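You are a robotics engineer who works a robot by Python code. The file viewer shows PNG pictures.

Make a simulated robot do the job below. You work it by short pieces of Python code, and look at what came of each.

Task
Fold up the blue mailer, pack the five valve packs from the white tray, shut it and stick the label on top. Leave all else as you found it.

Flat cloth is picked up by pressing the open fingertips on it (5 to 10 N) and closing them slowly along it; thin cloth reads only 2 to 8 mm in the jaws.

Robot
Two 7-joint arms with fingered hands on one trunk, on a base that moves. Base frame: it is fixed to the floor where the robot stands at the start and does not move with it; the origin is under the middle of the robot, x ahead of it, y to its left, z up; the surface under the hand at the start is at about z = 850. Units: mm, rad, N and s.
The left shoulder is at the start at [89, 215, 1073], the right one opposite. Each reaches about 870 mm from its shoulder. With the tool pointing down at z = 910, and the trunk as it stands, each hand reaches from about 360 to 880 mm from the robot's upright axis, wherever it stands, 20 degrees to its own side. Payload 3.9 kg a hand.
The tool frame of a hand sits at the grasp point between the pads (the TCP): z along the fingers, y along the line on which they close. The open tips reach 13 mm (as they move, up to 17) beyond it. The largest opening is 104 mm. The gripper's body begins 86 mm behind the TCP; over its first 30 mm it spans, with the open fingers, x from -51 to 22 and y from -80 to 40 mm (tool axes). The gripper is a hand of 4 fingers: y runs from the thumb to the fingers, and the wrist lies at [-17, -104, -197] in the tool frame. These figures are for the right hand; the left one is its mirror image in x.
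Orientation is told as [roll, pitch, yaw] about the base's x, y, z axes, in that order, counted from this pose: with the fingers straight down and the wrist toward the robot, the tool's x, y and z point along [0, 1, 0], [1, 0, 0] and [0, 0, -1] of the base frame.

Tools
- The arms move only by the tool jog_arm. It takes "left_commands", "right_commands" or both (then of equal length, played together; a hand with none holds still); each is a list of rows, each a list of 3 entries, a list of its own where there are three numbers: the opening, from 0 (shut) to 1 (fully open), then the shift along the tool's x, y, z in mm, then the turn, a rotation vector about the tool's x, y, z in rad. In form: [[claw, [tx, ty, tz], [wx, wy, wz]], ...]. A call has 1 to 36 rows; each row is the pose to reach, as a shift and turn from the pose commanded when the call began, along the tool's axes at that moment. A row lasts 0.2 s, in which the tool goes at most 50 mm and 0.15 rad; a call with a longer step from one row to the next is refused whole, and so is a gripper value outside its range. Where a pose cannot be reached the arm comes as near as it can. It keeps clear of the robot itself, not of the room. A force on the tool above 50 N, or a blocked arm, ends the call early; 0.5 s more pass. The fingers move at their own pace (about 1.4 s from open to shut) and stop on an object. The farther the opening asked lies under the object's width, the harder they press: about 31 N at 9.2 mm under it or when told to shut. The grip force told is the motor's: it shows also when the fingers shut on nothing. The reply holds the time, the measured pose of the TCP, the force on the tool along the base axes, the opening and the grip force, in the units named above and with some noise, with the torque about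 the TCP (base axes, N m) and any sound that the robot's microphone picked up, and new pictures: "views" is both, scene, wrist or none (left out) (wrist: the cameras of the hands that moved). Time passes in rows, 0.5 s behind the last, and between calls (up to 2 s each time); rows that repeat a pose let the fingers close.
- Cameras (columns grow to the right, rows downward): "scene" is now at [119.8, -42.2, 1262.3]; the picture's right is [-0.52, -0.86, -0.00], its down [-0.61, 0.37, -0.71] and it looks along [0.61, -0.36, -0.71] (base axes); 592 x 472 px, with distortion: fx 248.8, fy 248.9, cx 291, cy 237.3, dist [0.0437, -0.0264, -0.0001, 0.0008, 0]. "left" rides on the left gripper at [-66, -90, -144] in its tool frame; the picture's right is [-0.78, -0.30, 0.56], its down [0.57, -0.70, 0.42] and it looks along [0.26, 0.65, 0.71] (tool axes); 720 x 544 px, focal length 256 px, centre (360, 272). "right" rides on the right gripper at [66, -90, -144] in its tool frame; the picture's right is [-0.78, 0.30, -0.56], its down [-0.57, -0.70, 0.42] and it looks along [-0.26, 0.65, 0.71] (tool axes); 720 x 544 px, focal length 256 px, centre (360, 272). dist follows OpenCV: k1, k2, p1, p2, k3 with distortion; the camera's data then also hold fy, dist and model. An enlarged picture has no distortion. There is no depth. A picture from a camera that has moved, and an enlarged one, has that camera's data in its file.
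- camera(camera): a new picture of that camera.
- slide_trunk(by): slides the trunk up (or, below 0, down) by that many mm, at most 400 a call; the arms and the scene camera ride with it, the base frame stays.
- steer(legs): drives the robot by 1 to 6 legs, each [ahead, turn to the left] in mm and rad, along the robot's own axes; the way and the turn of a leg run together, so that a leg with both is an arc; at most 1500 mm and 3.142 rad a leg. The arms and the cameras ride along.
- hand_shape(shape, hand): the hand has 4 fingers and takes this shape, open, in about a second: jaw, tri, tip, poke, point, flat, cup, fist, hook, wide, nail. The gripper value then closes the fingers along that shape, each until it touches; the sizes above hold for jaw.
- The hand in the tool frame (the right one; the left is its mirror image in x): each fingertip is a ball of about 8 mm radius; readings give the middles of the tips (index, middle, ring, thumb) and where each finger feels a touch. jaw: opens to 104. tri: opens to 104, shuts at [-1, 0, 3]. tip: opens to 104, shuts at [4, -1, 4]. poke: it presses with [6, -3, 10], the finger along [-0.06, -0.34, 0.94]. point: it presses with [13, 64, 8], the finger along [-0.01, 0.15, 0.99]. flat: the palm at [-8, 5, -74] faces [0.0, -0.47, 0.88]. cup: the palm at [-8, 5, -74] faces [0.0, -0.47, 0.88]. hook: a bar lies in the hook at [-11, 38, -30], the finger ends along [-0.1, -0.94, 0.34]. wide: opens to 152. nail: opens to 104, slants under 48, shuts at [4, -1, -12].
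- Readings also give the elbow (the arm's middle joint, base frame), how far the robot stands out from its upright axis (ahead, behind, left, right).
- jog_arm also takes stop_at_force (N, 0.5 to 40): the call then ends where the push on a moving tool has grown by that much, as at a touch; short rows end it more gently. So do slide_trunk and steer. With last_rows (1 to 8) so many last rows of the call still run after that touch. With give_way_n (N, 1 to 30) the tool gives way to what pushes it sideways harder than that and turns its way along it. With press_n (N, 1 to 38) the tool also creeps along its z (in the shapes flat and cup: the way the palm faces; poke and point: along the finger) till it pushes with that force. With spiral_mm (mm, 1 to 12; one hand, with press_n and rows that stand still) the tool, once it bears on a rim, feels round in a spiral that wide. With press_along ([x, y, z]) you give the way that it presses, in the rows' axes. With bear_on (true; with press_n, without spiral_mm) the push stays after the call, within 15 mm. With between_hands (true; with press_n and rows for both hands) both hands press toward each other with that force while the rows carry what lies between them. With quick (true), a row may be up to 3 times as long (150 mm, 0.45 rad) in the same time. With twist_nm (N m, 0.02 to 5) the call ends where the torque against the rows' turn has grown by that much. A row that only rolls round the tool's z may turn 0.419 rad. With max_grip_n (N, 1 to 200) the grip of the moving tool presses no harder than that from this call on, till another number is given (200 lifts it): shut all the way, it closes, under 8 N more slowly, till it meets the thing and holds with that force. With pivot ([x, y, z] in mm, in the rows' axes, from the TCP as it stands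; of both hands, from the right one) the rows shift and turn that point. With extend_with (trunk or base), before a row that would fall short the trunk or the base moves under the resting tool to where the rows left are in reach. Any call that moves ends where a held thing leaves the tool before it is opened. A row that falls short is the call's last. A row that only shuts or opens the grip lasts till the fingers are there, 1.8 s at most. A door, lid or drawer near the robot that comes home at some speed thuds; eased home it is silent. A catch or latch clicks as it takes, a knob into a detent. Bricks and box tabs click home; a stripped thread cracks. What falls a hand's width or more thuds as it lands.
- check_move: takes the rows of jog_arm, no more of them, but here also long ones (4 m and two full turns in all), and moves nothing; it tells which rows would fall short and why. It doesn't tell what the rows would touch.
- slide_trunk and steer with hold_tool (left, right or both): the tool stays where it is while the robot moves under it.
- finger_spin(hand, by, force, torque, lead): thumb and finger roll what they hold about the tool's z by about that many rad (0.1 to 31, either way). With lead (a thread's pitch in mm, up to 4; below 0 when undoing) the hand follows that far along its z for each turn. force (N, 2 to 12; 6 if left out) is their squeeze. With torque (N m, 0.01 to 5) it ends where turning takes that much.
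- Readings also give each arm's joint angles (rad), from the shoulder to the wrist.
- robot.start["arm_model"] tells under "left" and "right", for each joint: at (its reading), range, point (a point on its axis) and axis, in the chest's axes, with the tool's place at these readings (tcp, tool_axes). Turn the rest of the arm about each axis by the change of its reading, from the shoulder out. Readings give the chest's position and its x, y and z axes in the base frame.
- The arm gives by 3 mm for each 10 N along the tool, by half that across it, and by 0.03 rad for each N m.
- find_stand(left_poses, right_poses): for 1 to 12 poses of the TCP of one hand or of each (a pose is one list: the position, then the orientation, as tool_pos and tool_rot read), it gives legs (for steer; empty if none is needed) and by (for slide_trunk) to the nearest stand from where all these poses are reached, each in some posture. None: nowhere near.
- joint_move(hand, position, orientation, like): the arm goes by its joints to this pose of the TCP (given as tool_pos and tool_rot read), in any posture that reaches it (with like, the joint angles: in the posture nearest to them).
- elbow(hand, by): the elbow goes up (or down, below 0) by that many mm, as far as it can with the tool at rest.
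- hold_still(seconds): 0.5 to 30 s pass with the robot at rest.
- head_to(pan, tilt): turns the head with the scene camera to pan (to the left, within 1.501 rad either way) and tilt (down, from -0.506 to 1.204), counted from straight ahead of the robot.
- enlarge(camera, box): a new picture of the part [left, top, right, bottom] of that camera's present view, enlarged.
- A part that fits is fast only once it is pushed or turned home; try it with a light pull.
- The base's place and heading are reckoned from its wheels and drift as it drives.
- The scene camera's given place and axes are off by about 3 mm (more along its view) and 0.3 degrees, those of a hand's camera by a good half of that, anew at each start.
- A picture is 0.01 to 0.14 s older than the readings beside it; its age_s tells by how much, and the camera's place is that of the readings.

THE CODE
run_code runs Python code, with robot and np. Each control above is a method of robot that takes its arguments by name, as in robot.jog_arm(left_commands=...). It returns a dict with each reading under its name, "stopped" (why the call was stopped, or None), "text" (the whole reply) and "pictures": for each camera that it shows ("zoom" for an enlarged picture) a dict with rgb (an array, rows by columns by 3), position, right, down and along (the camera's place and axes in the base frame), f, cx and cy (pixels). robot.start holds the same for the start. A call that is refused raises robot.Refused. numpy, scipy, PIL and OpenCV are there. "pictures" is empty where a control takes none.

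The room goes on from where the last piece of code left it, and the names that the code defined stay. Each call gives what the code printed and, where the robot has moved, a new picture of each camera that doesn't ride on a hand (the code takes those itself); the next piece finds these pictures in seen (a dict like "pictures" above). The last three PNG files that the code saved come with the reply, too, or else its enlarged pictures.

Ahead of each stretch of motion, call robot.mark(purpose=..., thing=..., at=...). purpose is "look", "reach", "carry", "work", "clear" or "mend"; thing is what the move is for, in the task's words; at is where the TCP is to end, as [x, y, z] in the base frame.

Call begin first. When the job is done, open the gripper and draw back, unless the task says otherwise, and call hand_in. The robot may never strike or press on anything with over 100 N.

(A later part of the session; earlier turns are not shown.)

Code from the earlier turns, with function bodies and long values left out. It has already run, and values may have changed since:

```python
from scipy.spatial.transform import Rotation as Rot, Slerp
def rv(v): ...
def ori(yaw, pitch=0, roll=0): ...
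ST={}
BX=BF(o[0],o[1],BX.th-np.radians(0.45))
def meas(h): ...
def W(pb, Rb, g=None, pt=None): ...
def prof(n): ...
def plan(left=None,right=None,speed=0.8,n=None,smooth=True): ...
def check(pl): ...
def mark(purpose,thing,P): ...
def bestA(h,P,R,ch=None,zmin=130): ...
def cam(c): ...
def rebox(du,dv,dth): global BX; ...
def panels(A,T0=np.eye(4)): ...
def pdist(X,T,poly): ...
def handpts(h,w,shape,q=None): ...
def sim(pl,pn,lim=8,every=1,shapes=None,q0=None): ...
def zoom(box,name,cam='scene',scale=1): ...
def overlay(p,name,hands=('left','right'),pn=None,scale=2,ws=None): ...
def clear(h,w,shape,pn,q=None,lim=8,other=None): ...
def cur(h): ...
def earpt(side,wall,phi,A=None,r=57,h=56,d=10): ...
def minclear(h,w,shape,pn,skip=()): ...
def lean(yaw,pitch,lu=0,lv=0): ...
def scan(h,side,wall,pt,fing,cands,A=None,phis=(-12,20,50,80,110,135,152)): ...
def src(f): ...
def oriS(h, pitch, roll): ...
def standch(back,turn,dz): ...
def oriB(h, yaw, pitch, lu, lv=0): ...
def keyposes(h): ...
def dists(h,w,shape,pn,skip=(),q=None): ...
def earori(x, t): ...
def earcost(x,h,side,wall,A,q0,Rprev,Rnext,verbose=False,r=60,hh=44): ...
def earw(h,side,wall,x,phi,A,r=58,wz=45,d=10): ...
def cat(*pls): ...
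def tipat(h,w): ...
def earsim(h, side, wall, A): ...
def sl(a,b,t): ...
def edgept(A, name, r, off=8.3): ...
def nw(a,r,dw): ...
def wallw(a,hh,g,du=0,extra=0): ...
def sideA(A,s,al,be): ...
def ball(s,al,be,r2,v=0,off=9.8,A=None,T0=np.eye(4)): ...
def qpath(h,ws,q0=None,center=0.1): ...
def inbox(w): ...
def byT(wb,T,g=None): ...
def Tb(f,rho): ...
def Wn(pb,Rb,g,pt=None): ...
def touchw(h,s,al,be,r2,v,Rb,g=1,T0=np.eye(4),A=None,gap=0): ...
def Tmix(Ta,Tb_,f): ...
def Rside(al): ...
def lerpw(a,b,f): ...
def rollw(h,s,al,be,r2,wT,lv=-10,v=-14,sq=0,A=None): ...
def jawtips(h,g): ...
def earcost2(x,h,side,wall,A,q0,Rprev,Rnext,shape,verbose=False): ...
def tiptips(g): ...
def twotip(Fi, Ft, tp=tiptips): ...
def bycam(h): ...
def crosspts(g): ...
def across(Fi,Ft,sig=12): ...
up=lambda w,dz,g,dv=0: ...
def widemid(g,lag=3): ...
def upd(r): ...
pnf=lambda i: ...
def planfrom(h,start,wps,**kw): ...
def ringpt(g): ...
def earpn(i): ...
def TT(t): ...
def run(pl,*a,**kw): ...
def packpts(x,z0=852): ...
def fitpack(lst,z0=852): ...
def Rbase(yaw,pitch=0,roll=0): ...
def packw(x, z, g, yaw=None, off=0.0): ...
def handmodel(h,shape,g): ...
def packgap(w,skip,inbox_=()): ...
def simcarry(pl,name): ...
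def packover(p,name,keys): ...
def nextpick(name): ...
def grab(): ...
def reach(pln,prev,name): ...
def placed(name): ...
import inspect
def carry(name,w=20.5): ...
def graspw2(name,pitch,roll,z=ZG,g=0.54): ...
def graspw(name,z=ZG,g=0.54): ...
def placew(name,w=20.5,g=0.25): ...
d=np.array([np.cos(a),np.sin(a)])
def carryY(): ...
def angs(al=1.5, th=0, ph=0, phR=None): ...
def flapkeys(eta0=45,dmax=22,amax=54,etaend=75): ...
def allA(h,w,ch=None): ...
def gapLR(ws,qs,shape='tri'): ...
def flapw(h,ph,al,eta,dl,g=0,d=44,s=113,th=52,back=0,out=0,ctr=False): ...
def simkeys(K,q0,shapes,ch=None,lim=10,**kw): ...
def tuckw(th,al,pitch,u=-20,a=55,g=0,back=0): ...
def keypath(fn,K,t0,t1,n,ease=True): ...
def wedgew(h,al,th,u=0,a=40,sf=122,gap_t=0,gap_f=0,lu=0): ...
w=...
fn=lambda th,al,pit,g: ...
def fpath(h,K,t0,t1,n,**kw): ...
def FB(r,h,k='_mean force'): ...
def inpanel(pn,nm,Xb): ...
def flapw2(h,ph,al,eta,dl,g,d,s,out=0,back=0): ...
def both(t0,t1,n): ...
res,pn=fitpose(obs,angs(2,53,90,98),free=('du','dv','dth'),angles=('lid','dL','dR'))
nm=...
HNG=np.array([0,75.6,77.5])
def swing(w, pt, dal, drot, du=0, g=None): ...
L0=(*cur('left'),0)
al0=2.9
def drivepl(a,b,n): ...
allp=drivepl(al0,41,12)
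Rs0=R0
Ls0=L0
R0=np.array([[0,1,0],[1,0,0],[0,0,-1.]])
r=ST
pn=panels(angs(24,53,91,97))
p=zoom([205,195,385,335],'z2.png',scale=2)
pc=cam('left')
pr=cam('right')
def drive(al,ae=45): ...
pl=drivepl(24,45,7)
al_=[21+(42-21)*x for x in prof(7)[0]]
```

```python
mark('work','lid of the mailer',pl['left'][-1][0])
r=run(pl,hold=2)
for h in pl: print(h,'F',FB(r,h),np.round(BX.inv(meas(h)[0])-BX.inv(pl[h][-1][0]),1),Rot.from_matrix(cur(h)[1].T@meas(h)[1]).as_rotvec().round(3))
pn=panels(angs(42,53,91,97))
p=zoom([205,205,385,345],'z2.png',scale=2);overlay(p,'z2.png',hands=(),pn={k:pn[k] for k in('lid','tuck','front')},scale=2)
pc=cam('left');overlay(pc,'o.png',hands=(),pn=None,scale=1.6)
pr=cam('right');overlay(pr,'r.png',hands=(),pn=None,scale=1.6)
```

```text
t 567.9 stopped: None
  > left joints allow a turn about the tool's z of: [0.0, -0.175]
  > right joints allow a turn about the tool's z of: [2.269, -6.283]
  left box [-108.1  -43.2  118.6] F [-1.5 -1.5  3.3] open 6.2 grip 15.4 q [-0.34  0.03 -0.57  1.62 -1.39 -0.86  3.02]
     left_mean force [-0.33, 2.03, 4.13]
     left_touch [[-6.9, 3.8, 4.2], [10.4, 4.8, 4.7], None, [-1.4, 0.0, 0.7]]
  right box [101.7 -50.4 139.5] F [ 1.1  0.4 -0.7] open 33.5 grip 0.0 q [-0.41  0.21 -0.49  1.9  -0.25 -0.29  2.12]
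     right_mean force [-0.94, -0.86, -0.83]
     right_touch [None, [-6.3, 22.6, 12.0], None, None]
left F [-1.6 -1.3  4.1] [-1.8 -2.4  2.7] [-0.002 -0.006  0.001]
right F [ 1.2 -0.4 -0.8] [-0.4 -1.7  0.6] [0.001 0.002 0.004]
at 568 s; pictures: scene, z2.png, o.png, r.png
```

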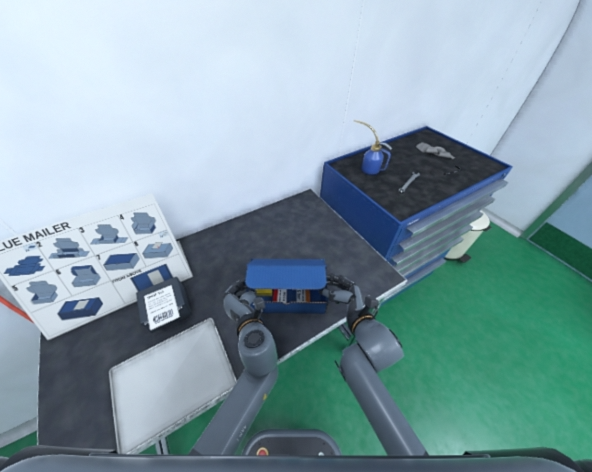

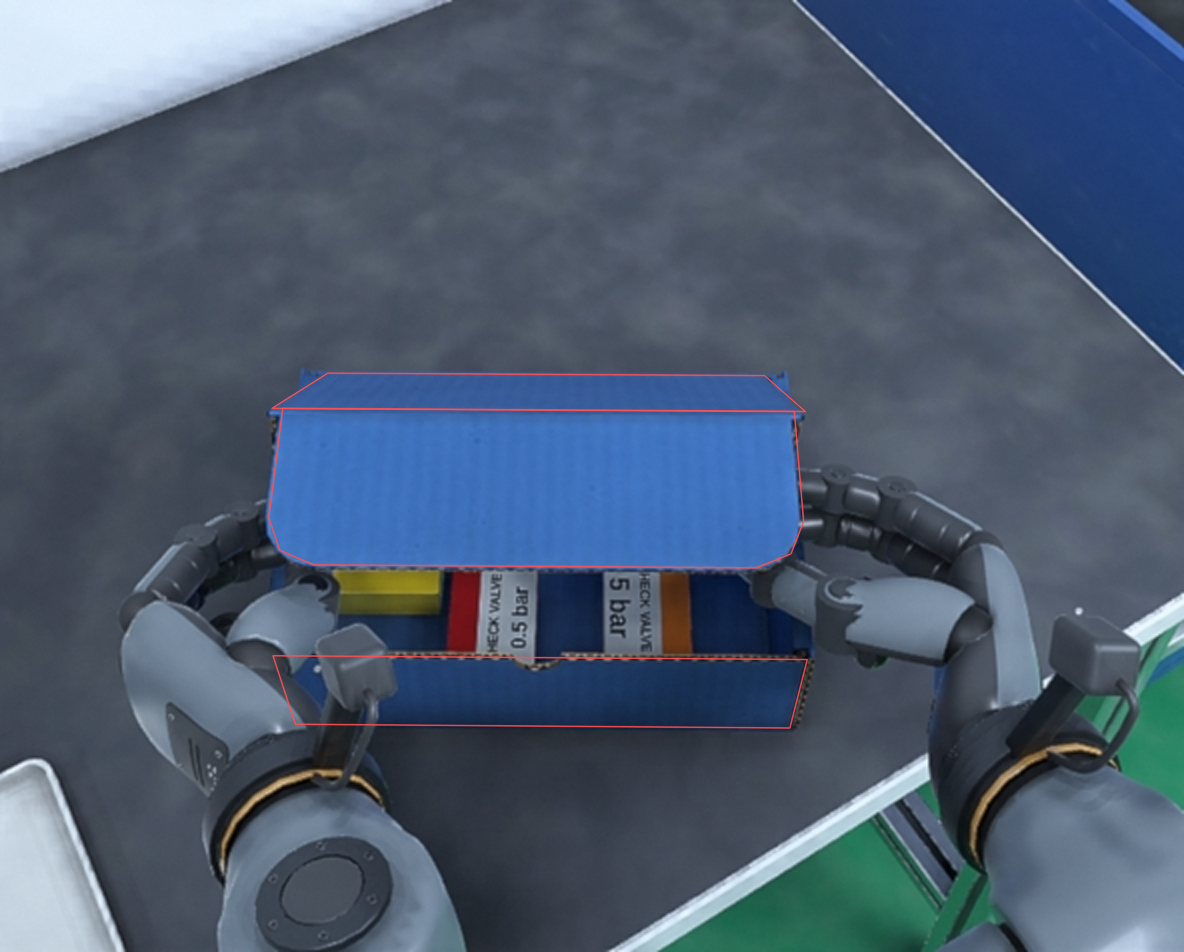

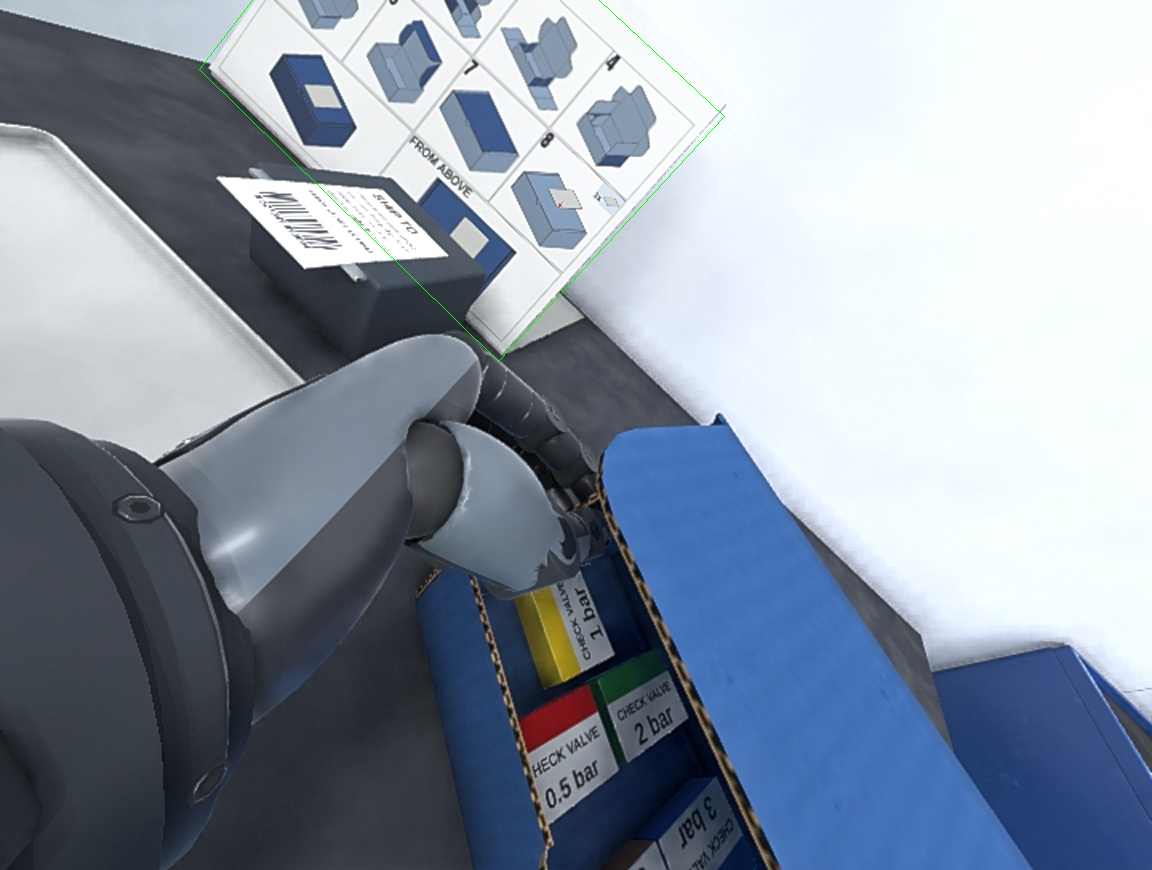

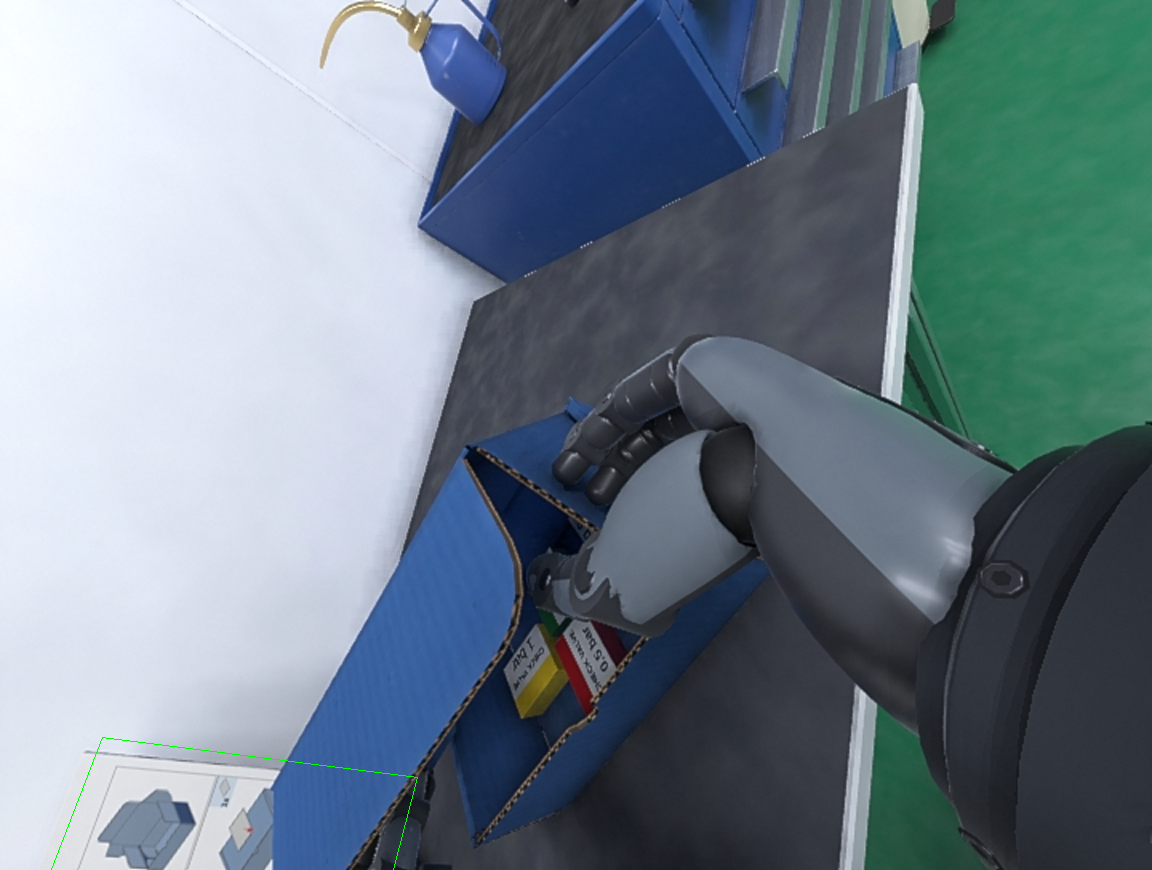

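```python
pLab2=zoom([125,85,315,235],'l1.png',cam='left',scale=1.5)
pnH=panels(angs(42,53,90))
UW=-5
wS=wedgew('right',42,53,u=UW,a=44,sf=120,gap_t=5,gap_f=0)
print(inbox(wS)[0].round(1),inbox(wS)[1].round(2),wS[2])
cR=(*cur('right'),0.32);cb=inbox(cR);sb=inbox(wS)
wpsR=[W(cb[0]+np.array([42,-12,6]),cb[1],0.32),W((165,-58,200),sl(cb[1],sb[1],0.3),0.4),W((95,-42,232),sl(cb[1],sb[1],0.7),0.5),W(sb[0]+np.array([8,0,32]),sb[1],wS[2]),wS]
plR=plan(right=wpsR);print(len(plR['right']))
sim(plan(right=wpsR,n=40),pnH,lim=9);check(plR)
QR=qpath('right',plR['right']);ql=np.array(ST['left_joint angles']);wl=(*meas('left'),0)
print([gapLR({'left':wl,'right':w},{'left':ql,'right':q[0]})[0] for w,q in zip(plR['right'],QR)])
# the stop behind the mailer
for yaw in(-70,-80,-90):
  for lv in(-20,-28):
    Rb=lean(yaw,0,0,lv);v=120
    while True:
        w=W((-35,v,58),Rb,0.6);nm,X,r_=handpts('left',w,'tri');Xb=BX.inv(X)
        d=np.minimum(pdist(Xb,*pnH['back']),pdist(Xb,*pnH['lid']))-r_-1.25
        if d.min()<1: break
        v-=1
    g_={k:round(float(min(x for n_,x in zip(nm,d) if n_[:len(k)]==k)),1) for k in('index','thumb','middle','ring','cam')}
    print(yaw,lv,v,g_,[q.round(1).tolist() for q in allA('left',w) if q[5]<0][:2])
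```

```text
[ -5.  -32.9 189.7] [[-1.   -0.   -0.  ]
 [-0.    0.94 -0.35]
 [ 0.   -0.35 -0.94]] 0.5924716485696877
19
0 r dR/middle0:-3 dR/index0:-0  
1 r dR/middle0:9  
38 r lid/middle0:3 lid/index0:3  
39 r lid/index0:-1 lid/middle0:-1 tuck/thumb0:5  [ 1.23  0.66 -1.46  1.84  1.   -1.31  1.52]
rows [19]
every row is in reach
right fingertips at the last pose, as now bent (base frame): [[503.0, -233.0, 1028.0], [494.0, -251.0, 1027.0], [476.0, -263.0, 1093.0], [459.0, -219.0, 1046.0]]
[121, 146, 172, 188, 202, 202, 200, 194, 185, 174, 162, 149, 138, 125, 113, 100, 85, 82, 79]
-70 -20 120 {'index': 25.2, 'thumb': 3.9, 'middle': 46.4, 'ring': 52.3, 'cam': -10.6} [[0.6, 0.3, -0.6, 1.2, 0.9, -0.7, -1.0], [1.1, 0.6, -1.8, 1.2, 1.1, -0.0, -0.1]]
-70 -28 120 {'index': 20.1, 'thumb': -1.5, 'middle': 41.2, 'ring': 46.3, 'cam': -9.2} [[0.5, 0.3, -0.6, 1.2, 0.8, -0.6, -1.0], [0.9, 0.6, -1.5, 1.2, 0.4, -0.1, 0.2]]
-80 -20 120 {'index': 17.4, 'thumb': 11.4, 'middle': 39.6, 'ring': 54.4, 'cam': -19.6} [[0.6, 0.3, -0.6, 1.1, 1.1, -0.8, -1.2], [0.9, 0.5, -1.2, 1.1, 1.5, -0.5, -1.0]]
-80 -28 120 {'index': 12.2, 'thumb': 5.9, 'middle': 34.3, 'ring': 48.7, 'cam': -6.1} [[0.5, 0.3, -0.6, 1.2, 1.0, -0.7, -1.2], [0.5, -0.1, -0.1, 1.1, 0.6, -1.0, -1.5]]
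-90 -20 120 {'index': 9.8, 'thumb': 19.3, 'middle': 32.2, 'ring': 53.5, 'cam': -2.9} [[0.7, 0.3, -0.7, 1.0, 1.2, -0.9, -1.4], [0.7, -0.1, 0.0, 0.9, 0.6, -1.1, -1.6]]
-90 -28 120 {'index': 4.4, 'thumb': 13.7, 'middle': 26.9, 'ring': 48.4, 'cam': -4.8} [[0.6, 0.3, -0.6, 1.1, 1.1, -0.8, -1.4], [0.5, -0.1, -0.1, 1.1, 0.6, -1.1, -1.7]]
at 568 s; pictures: scene, l1.png
```

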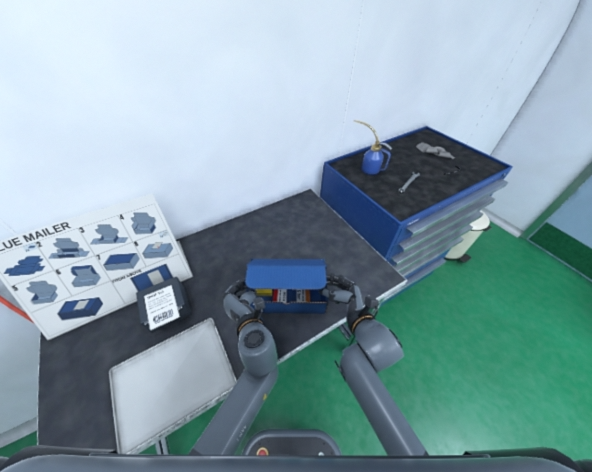

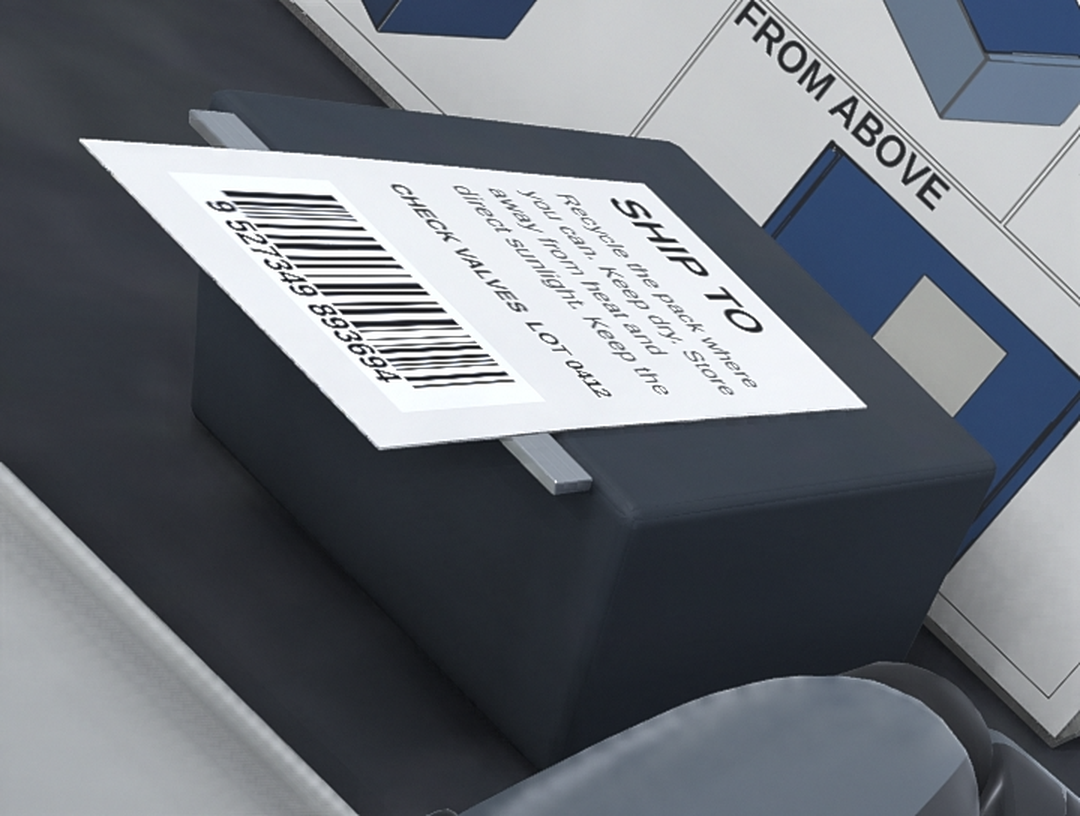

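```python
for u_ in(-70,-80):
 for yaw in(-65,-80):
  for pit in(0,12):
   for lv in(-18,-28):
    Rb=lean(yaw,pit,0,lv);v=135
    while True:
        w=W((u_+60,v,56),Rb,1.0,pt=(-11,60,4));nm,X,r_=handpts('left',w,'tri');Xb=BX.inv(X)
        d=np.min([pdist(Xb,*pnH[k]) for k in('back','lid','oL','sL','dL','tuck')],0)-r_-1.25
        if d.min()<1: break
        v-=1
    g_={k:round(float(min(x for n_,x in zip(nm,d) if n_[:len(k)]==k))) for k in('index','thumb','middle','cam')}
    b=bestA('left',w[0],w[1])
    print(u_,yaw,pit,lv,v,g_,Xb[d.argmin()].round(),None if b is None else b[1].round(1))
```

```text
-70 -65 0 -18 135 {'index': 33, 'thumb': -6, 'middle': 53, 'cam': -11} [-123.  -18.  162.] [ 0.9  0.7 -1.4  1.2  1.3 -0.3 -0.5]
-70 -65 0 -28 135 {'index': 25, 'thumb': -12, 'middle': 45, 'cam': -11} [-119.   79.   80.] [ 0.8  0.7 -1.4  1.2  0.2 -0.   0.4]
-70 -65 12 -18 135 {'index': 29, 'thumb': -11, 'middle': 48, 'cam': 14} [-125.   83.   80.] [ 0.7  0.6 -1.   1.1  1.9 -0.4 -1.4]
-70 -65 12 -28 135 {'index': 19, 'thumb': -16, 'middle': 39, 'cam': 11} [-125.   76.   78.] [ 0.6  0.5 -0.8  1.1  1.8 -0.4 -1.6]
-70 -80 0 -18 109 {'index': 11, 'thumb': 0, 'middle': 33, 'cam': 15} [-127.   90.   85.] [ 0.9  0.6 -1.2  1.2  1.6 -0.5 -1. ]
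-70 -80 0 -28 117 {'index': 11, 'thumb': 1, 'middle': 33, 'cam': 15} [-126.   90.   87.] [ 0.8  0.7 -1.3  1.3  1.3 -0.3 -0.9]
-70 -80 12 -18 111 {'index': 11, 'thumb': 1, 'middle': 33, 'cam': 42} [-133.   92.   81.] [ 0.8  0.5 -0.9  1.   1.9 -0.7 -1.6]
-70 -80 12 -28 119 {'index': 11, 'thumb': 1, 'middle': 33, 'cam': 42} [-132.   92.   85.] [ 0.7  0.5 -0.9  1.   2.  -0.6 -1.8]
-80 -65 0 -18 135 {'index': 33, 'thumb': -4, 'middle': 53, 'cam': -1} [-130.   85.   82.] [ 0.9  0.7 -1.4  1.3  1.3 -0.3 -0.5]
-80 -65 0 -28 135 {'index': 25, 'thumb': -9, 'middle': 45, 'cam': -1} [-129.   79.   80.] [ 0.8  0.7 -1.4  1.2  0.3 -0.   0.4]
-80 -65 12 -18 135 {'index': 29, 'thumb': -3, 'middle': 48, 'cam': 24} [-135.   83.   80.] [ 0.7  0.6 -1.   1.1  1.9 -0.4 -1.4]
-80 -65 12 -28 135 {'index': 19, 'thumb': -6, 'middle': 39, 'cam': 19} [-135.   76.   78.] [ 0.6  0.5 -0.8  1.1  1.9 -0.4 -1.7]
-80 -80 0 -18 98 {'index': 1, 'thumb': 2, 'middle': 23, 'cam': 25} [-23.  89.  82.] [ 0.9  0.7 -1.2  1.3  1.6 -0.5 -1. ]
-80 -80 0 -28 104 {'index': 0, 'thumb': 1, 'middle': 22, 'cam': 25} [-24.  87.  85.] [ 0.8  0.7 -1.3  1.4  1.3 -0.3 -0.9]
-80 -80 12 -18 99 {'index': 0, 'thumb': 4, 'middle': 22, 'cam': 52} [-31.  87.  86.] [ 0.7  0.5 -0.8  1.1  1.8 -0.7 -1.6]
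-80 -80 12 -28 106 {'index': 1, 'thumb': 4, 'middle': 23, 'cam': 52} [-33.  86.  88.] [ 0.6  0.6 -0.8  1.1  1.8 -0.6 -1.7]
at 568 s; pictures: none, as the robot has not moved
```

```python
UW=-12
wS=wedgew('right',42,53,u=UW,a=44,sf=120,gap_t=5,gap_f=0);sb=inbox(wS)
wpsR=[W(cb[0]+np.array([42,-12,6]),cb[1],0.32),W((165,-58,200),sl(cb[1],sb[1],0.3),0.4),W((92,-42,232),sl(cb[1],sb[1],0.7),0.5),W(sb[0]+np.array([8,0,30]),sb[1],wS[2]),wS]
plR=plan(right=wpsR);check(plR)
mark('reach','lid of the mailer',wS[0])
r=run(plR,hold=2)
for h in('left','right'): print(h,'F',FB(r,h),np.round(BX.inv(meas(h)[0])-BX.inv(cur(h)[0]),1))
pr=cam('right');overlay(pr,'r.png',hands=(),pn={k:pnH[k] for k in('lid','tuck','front')},scale=1.6)
pc=cam('left');overlay(pc,'o.png',hands=(),pn=None,scale=1.6)
```

```text
rows [19]
every row is in reach
right fingertips at the last pose, as now bent (base frame): [[506.0, -227.0, 1028.0], [497.0, -245.0, 1027.0], [480.0, -257.0, 1093.0], [462.0, -213.0, 1046.0]]
t 572.4 stopped: None
  > right joints allow a turn about the tool's z of: [1.745, -2.443]
  left box [-107.6  -42.   117. ] F [-2.3 -2.   2.8] open 5.9 grip 14.9 q [-0.34  0.03 -0.57  1.61 -1.39 -0.86  3.02]
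     left_mean force [-1.15, 2.01, 3.12]
     left_touch [[-7.2, 4.3, 5.4], [9.9, 5.1, 5.0], None, [-1.9, 0.5, -0.8]]
  right box [-12.7 -34.5 192. ] F [ 0.6 -0.7  1.6] open 60.1 grip 0.0 q [ 1.    0.56 -1.23  1.8   0.83 -1.5   1.4 ]
     right_mean force [-0.18, -0.37, -0.04]
left F [-1.2 -2.   3.1] [-1.3 -1.2  1.1]
right F [ 0.4  0.  -0. ] [-0.7 -1.6  2.3]
at 572 s; pictures: scene, r.png, o.png
```

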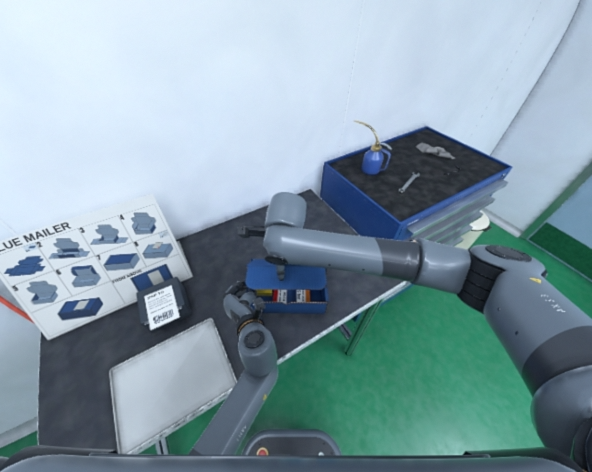

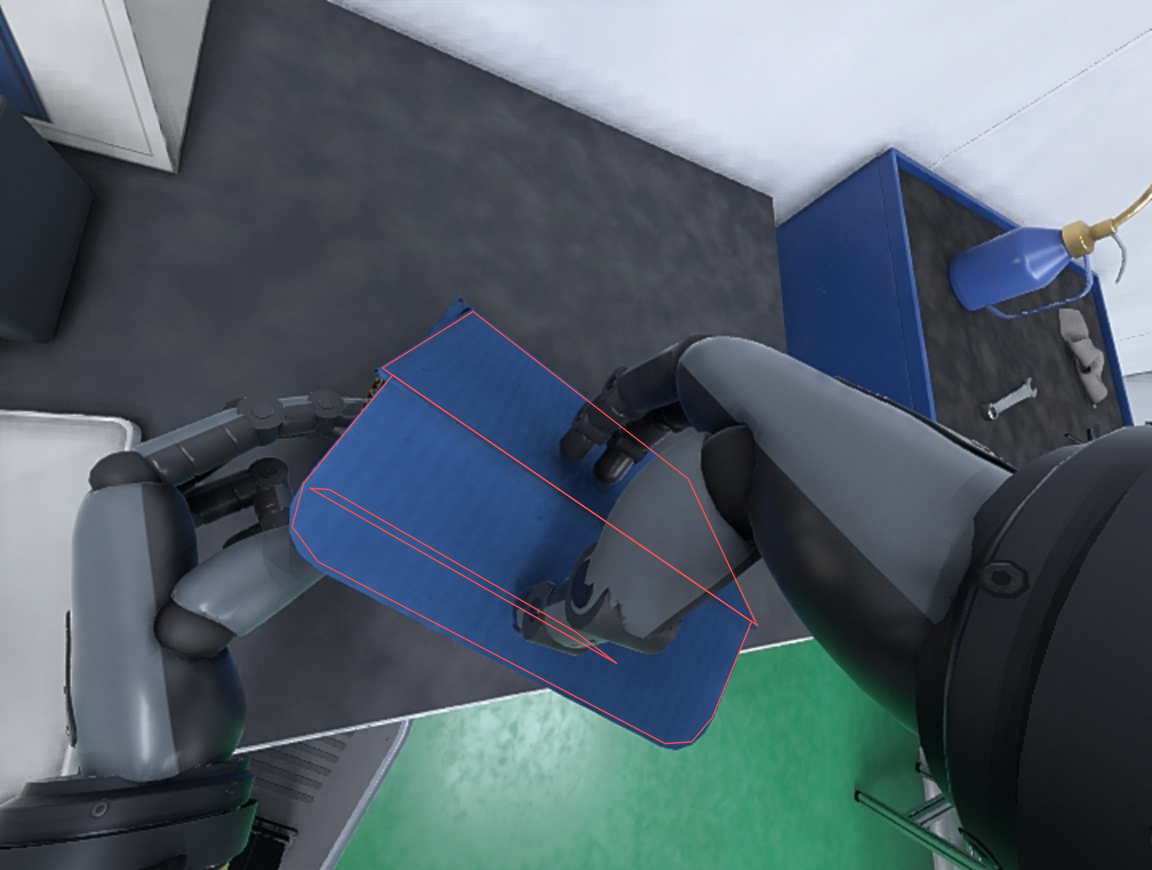

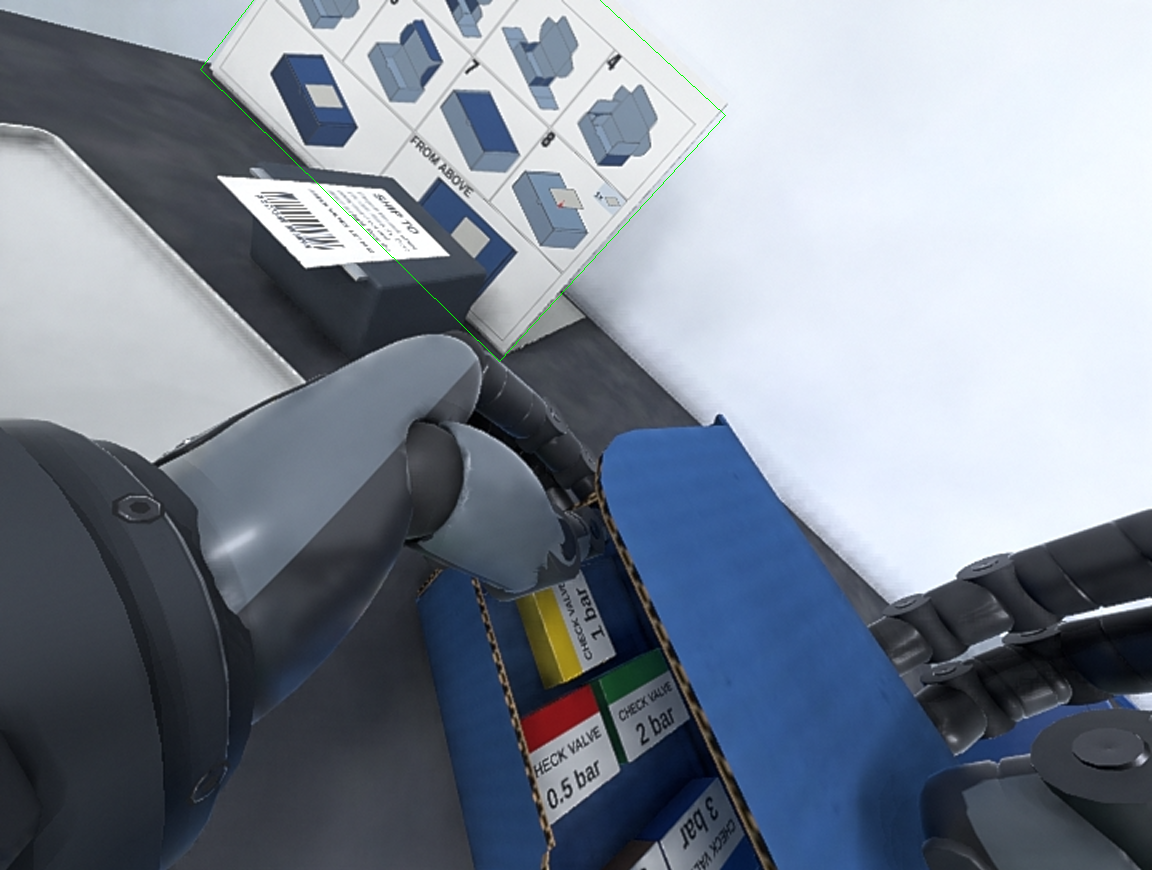

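```python
Rst=lean(-84,8,0,-20)
def stopw(v,w=56): return W((-20,v,w),Rst,1.0,pt=(-11,60,4))
pn50=panels(angs(50,53,88))
v=130
while True:
    nm,X,r_=handpts('left',stopw(v),'tri');Xb=BX.inv(X)
    d=np.min([pdist(Xb,*pn50[k]) for k in('back','lid','oL','sL','dL','tuck')],0)-r_-1.25
    if d.min()<1.5: break
    v-=0.5
VS=v;print(VS,{k:round(float(min(x for n_,x in zip(nm,d) if n_[:len(k)]==k)),1) for k in('index','thumb','middle','cam')},Xb[d.argmin()].round())
cL=(*cur('left'),0.22);cb=inbox(cL);zb=cb[1][:,2]
sb=inbox(stopw(VS))
wpsL=[W(cb[0]-zb*30+np.array([-2,0,0]),cb[1],0.22),W(cb[0]-zb*62+np.array([-22,0,4]),sl(cb[1],ori(0,10),0.12),0.25),W((-195,-75,150),sl(cb[1],ori(0,10),0.6),0.4),W((-205,0,150),ori(-10,8),0.6),W((-165,100,135),sl(ori(0,10),Rst,0.7),0.9),W(sb[0]+np.array([-8,18,40]),Rst,1.0),stopw(VS+9,59),stopw(VS)]
plL=planfrom('left',cL,wpsL);print(len(plL['left']))
fine=planfrom('left',cL,wpsL,n=60);sim(fine,lambda i:panels(angs(43 if i<12 else 50,53,88)),lim=10);check(plL)
Q=np.array([q for q,e in qpath('left',plL['left'])]);print(np.abs(np.diff(Q,axis=0)).max().round(2));print(Q[::3].round(1))
```

```text
100.0 {'index': 1.3, 'thumb': 6.0, 'middle': 23.4, 'cam': 49.1} [-29.  88.  86.]
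32
0 l dL/middle0:3 dL/index0:4 SHORT 2 
1 l dL/index0:8 dL/middle0:9 SHORT 1 
58 l lid/index1:8 back/index1:8  
59 l lid/index1:3 back/index1:3 back/index0:5 lid/index0:6 lid/index2:7 oL/thumb1:7 oL/thumb2:9  [ 0.65  0.49 -0.71  1.11  1.53 -0.8  -1.49]
rows [32]
every row is in reach
left fingertips at the last pose, as now bent (base frame): [[628.0, -237.0, 898.0], [643.0, -245.0, 906.0], [650.0, -219.0, 972.0], [641.0, -226.0, 901.0]]
0.54
[[-0.5 -0.1 -0.4  1.7 -1.5 -0.7  3. ]
 [-0.6  0.1 -0.5  1.9 -1.3 -0.7  2.7]
 [-0.6  0.2 -0.5  2.  -1.  -0.6  2.1]
 [-0.4  0.5 -0.5  2.1 -0.6 -0.7  1.7]
 [-0.3  0.7 -0.5  2.1 -0.3 -0.8  1.4]
 [ 0.   0.9 -0.6  2.1  0.1 -0.9  1.1]
 [ 0.2  1.  -0.7  2.   0.3 -0.7  0.8]
 [ 0.5  1.1 -0.9  1.8  0.6 -0.5  0.4]
 [ 0.9  1.1 -1.4  1.6  1.2 -0.2 -0.2]
 [ 0.8  0.8 -1.   1.4  1.8 -0.6 -1.2]
 [ 0.7  0.5 -0.8  1.1  1.7 -0.7 -1.5]]
at 572 s; pictures: scene
```

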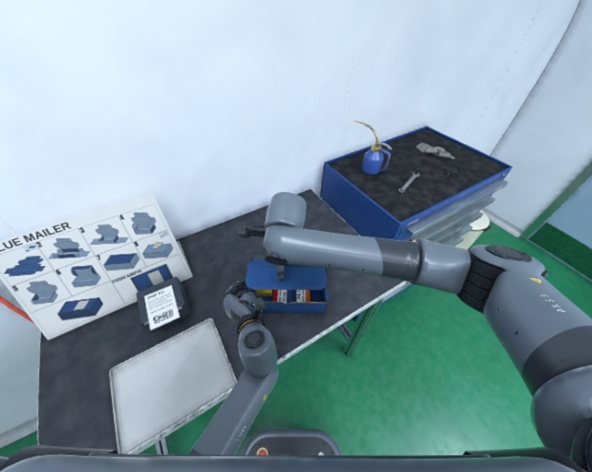

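```python
wpsL[4]=W((-168,100,135),lean(-50,-8,0,-3),0.9);wpsL[3]=W((-205,5,150),ori(-8,2),0.6)
plL=planfrom('left',cL,wpsL);Q=np.array([q for q,e in qpath('left',plL['left'])]);print(len(Q),np.abs(np.diff(Q,axis=0)).max().round(2),Q[:,5].round(1))
def wr(al,th=53,gt=5,**k): return wedgew('right',al,th,u=UW,a=k.pop('a',44),sf=k.pop('sf',120),gap_t=gt,**k)
mark('work','lid of the mailer',wr(45)[0])
pl={'right':[wr(43.5),wr(45),wr(45.3),wr(45.3)],'left':[(cL[0],cL[1],0),(cL[0],cL[1],0),(cL[0],cL[1],0.12),cL]}
r=run(pl,hold=2)
for h in('left','right'): print(h,'F',FB(r,h),np.round(BX.inv(meas(h)[0])-BX.inv(cur(h)[0]),1))
pnH=panels(angs(44,53,88))
pr=cam('right');overlay(pr,'r.png',hands=(),pn={k:pnH[k] for k in('lid','tuck','front')},scale=1.6)
pc=cam('left');overlay(pc,'o.png',hands=(),pn={k:pnH[k] for k in('lid','tuck','front')},scale=1.6)
```

```text
34 0.2 [-0.7 -0.7 -0.7 -0.7 -0.7 -0.6 -0.6 -0.6 -0.7 -0.7 -0.8 -0.8 -0.9 -0.9
 -1.  -1.  -1.  -1.  -0.9 -0.9 -0.9 -0.9 -0.9 -0.9 -0.9 -0.9 -0.9 -0.8
 -0.8 -0.8 -0.8 -0.8 -0.8 -0.8]
t 574.2 stopped: None
  > left joints allow a turn about the tool's z of: [0.0, -0.175]
  > right joints allow a turn about the tool's z of: [1.92, -2.618]
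  right box [-13.5 -37.6 183.8] F [-0.4 -0.2  2. ] open 61.3 grip 0.1 q [ 0.98  0.57 -1.26  1.84  0.74 -1.48  1.45]
     right_mean force [0.68, -0.26, 2.33]
     right_touch [None, [-10.3, 39.2, 14.0], None, None]
  left box [-106.6  -41.8  115.4] F [ 0.4 -0.5 -0.3] open 23.8 grip 0.0 q [-0.34  0.03 -0.57  1.61 -1.39 -0.86  3.01]
     left_mean force [0.08, -0.04, 0.41]
left F [-0.   0.1  0.4] [-0.3 -1.  -0.5]
right F [-0.1  0.7  2.3] [-1.5  1.6  0.5]
at 574 s; pictures: scene, r.png, o.png
```

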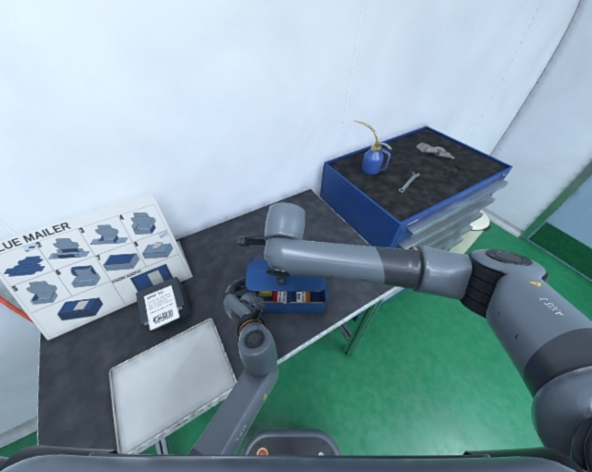

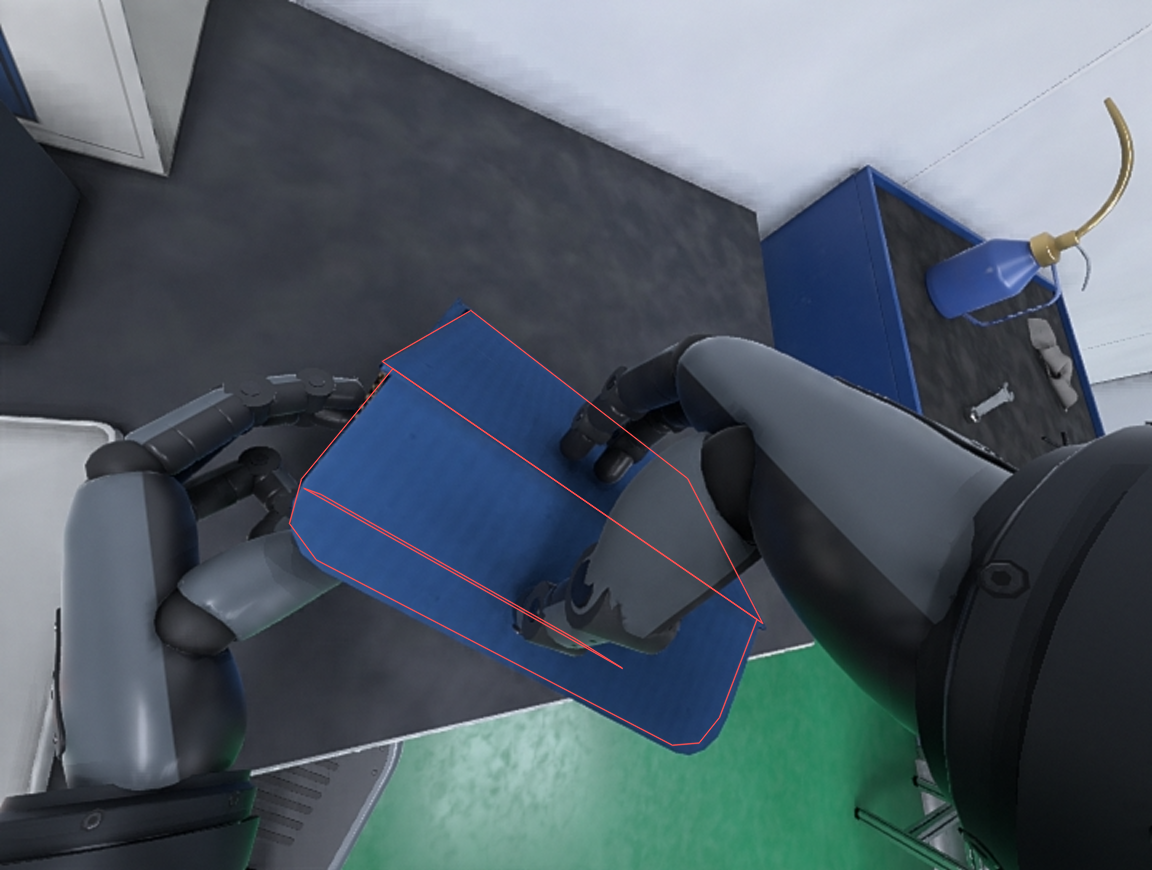

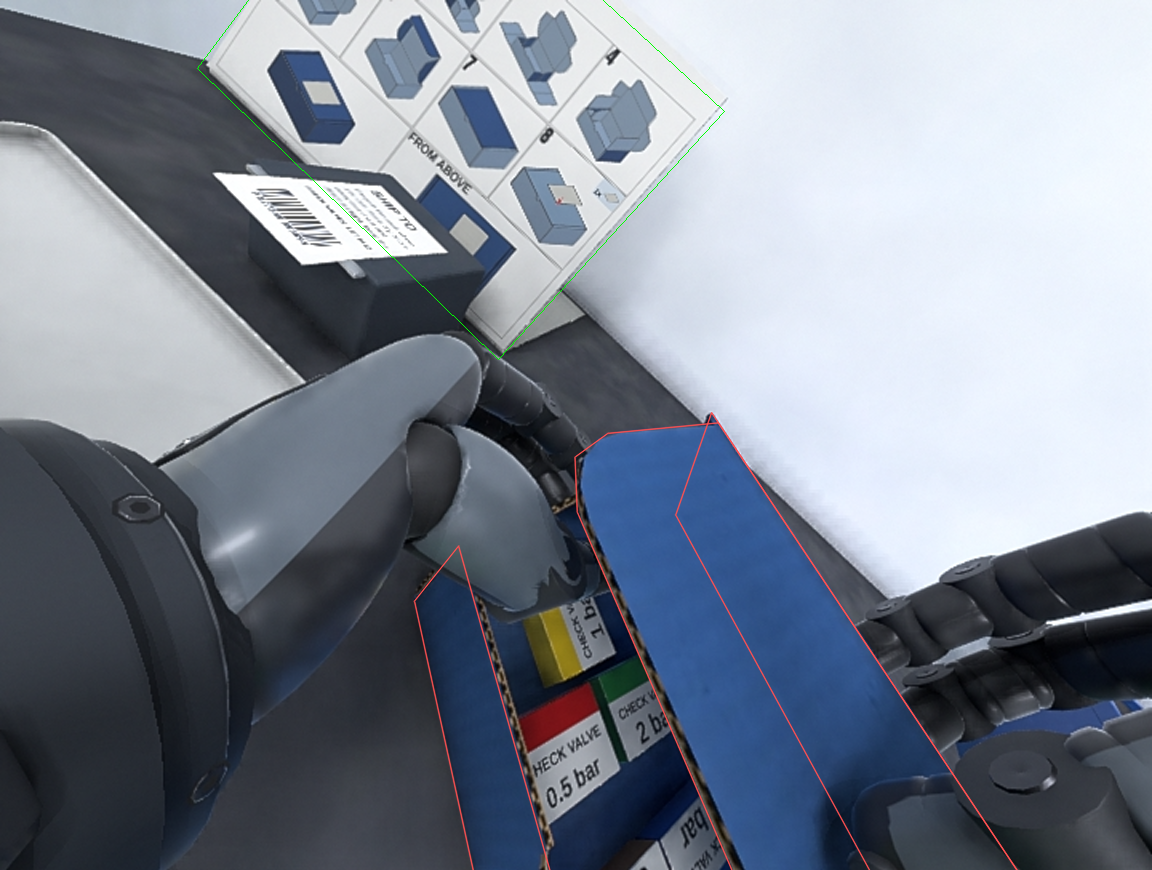

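```python
n=len(plL['left']);aa=[45.3+(51-45.3)*np.clip((i-7)/8,0,1) for i in range(n)]
pl={'left':plL['left'],'right':[wr(a) for a in aa]}
sim(pl,lambda i:panels(angs(aa[i]-1,53,88)),lim=1) if 0 else None
QL=qpath('left',pl['left']);QR=qpath('right',pl['right'])
gp=[gapLR({'left':pl['left'][i],'right':pl['right'][i]},{'left':QL[i][0],'right':QR[i][0]})[0] for i in range(n)];print(gp)
sim({'left':planfrom('left',cL,wpsL,n=60)['left']},lambda i:panels(angs(44 if i<14 else 50,53,88)),lim=10)
check(pl)
assert min(gp)>35
mark('reach','back of the mailer, to steady it',pl['left'][-1][0])
r=run(pl,hold=2)
for h in('left','right'): print(h,'F',FB(r,h),np.round(BX.inv(meas(h)[0])-BX.inv(cur(h)[0]),1))
pnH=panels(angs(50,53,88))
pr=cam('right');overlay(pr,'r.png',hands=(),pn={k:pnH[k] for k in('lid','tuck','front')},scale=1.6)
pc=cam('left');overlay(pc,'o.png',hands=(),pn={k:pnH[k] for k in('lid','tuck','front','dL','oL')},scale=1.6)
```

```text
[67, 79, 91, 96, 100, 103, 106, 105, 100, 94, 87, 78, 68, 57, 45, 36, 32, 34, 40, 48, 59, 71, 83, 96, 105, 107, 107, 99, 90, 82, 74, 71, 71, 64]
0 l dL/middle0:3 dL/index0:5 SHORT 2 
1 l dL/index0:9 dL/middle0:9 SHORT 1 
58 l lid/index1:8 back/index1:8  
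59 l lid/index1:3 back/index1:3 back/index0:5 lid/index0:6 lid/index2:7 oL/thumb1:7 oL/thumb2:9  [ 0.63  0.45 -0.64  1.1   1.47 -0.84 -1.51]
rows [34, 34]
every row is in reach
left fingertips at the last pose, as now bent (base frame): [[622.0, -246.0, 899.0], [640.0, -253.0, 907.0], [654.0, -219.0, 962.0], [647.0, -214.0, 897.0]]
right fingertips at the last pose, as now bent (base frame): [[506.0, -225.0, 1010.0], [497.0, -244.0, 1010.0], [458.0, -245.0, 1076.0], [435.0, -198.0, 1027.0]]
Traceback (most recent call last):
  File "code309", line 8, in <module>
    assert min(gp)>35
           ^^^^^^^^^^
AssertionError
at 574 s; pictures: scene
```

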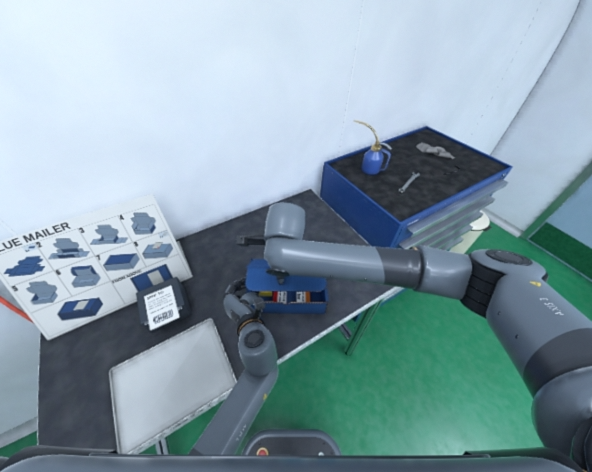

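```python
wpsL[2]=W((-205,-80,148),sl(cb[1],ori(0,10),0.6),0.4);wpsL[3]=W((-226,5,146),ori(-10,2),0.6);wpsL[4]=W((-176,100,133),lean(-50,-8,0,-3),0.9)
plL=planfrom('left',cL,wpsL)
n=len(plL['left']);aa=[45.3+(51-45.3)*np.clip((i-7)/8,0,1) for i in range(n)]
pl={'left':plL['left'],'right':[wr(a) for a in aa]}
QL=qpath('left',pl['left']);QR=qpath('right',pl['right'])
gp=[gapLR({'left':pl['left'][i],'right':pl['right'][i]},{'left':QL[i][0],'right':QR[i][0]})[0] for i in range(n)];print(n,gp)
fine=planfrom('left',cL,wpsL,n=60)['left'];Qf=qpath('left',fine)
txt=[clear('left',w,'tri',panels(angs(44 if i<14 else 50,53,88)),q[0],15) for i,(w,q) in enumerate(zip(fine,Qf))];print([(i,t) for i,t in enumerate(txt) if t])
assert min(gp)>42 and not any(txt[6:56])
mark('reach','back of the mailer, to steady it',pl['left'][-1][0])
r=run(pl,hold=1)
for h in('left','right'): print(h,'F',FB(r,h),np.round(BX.inv(meas(h)[0])-BX.inv(cur(h)[0]),1))
pnH=panels(angs(50,53,88))
pr=cam('right');overlay(pr,'r.png',hands=(),pn={k:pnH[k] for k in('lid','tuck','front')},scale=1.6)
pc=cam('left');overlay(pc,'o.png',hands=(),pn={k:pnH[k] for k in('lid','tuck','front','dL','oL')},scale=1.6)
```

```text
33 [67, 80, 91, 97, 102, 106, 110, 109, 106, 101, 96, 88, 80, 70, 62, 56, 56, 61, 67, 74, 82, 91, 101, 109, 111, 110, 102, 93, 84, 75, 70, 71, 64]
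[(0, 'dL/middle0:3 dL/index0:5 dL/index1:13 dL/middle1:13 dL/thumb0:13 tuck/thumb2:14'), (1, 'dL/index0:8 dL/middle0:9 dL/thumb0:11'), (58, 'lid/index1:8 back/index1:8 back/index0:11 oL/thumb1:11 lid/index0:12 oL/thumb2:12 lid/index2:12'), (59, 'lid/index1:3 back/index1:3 back/index0:5 lid/index0:6 lid/index2:7 oL/thumb1:7 oL/thumb2:9')]
t 581.3 stopped: None
  > left joints allow a turn about the tool's z of: [0.873, -0.349]
  > right joints allow a turn about the tool's z of: [1.745, -3.142]
  left box [-79.3 104.5  52.5] F [-0.3  0.2  0.2] open 100.3 grip 0.1 q [ 0.76  0.6  -0.96  1.13  1.77 -0.66 -1.5 ]
  right box [-13.1 -47.1 171.8] F [-0.4  0.5  1.6] open 61.0 grip 0.2 q [ 0.94  0.59 -1.32  1.9   0.59 -1.46  1.52]
     right_touch [None, [-9.3, 38.0, 12.5], None, None]
left F [-0.3  0.2  0.2] [ 1.5 -1.4 -1. ]
right F [-0.4  0.5  1.6] [-1.1  2.1  0.4]
at 581 s; pictures: scene, r.png, o.png
```

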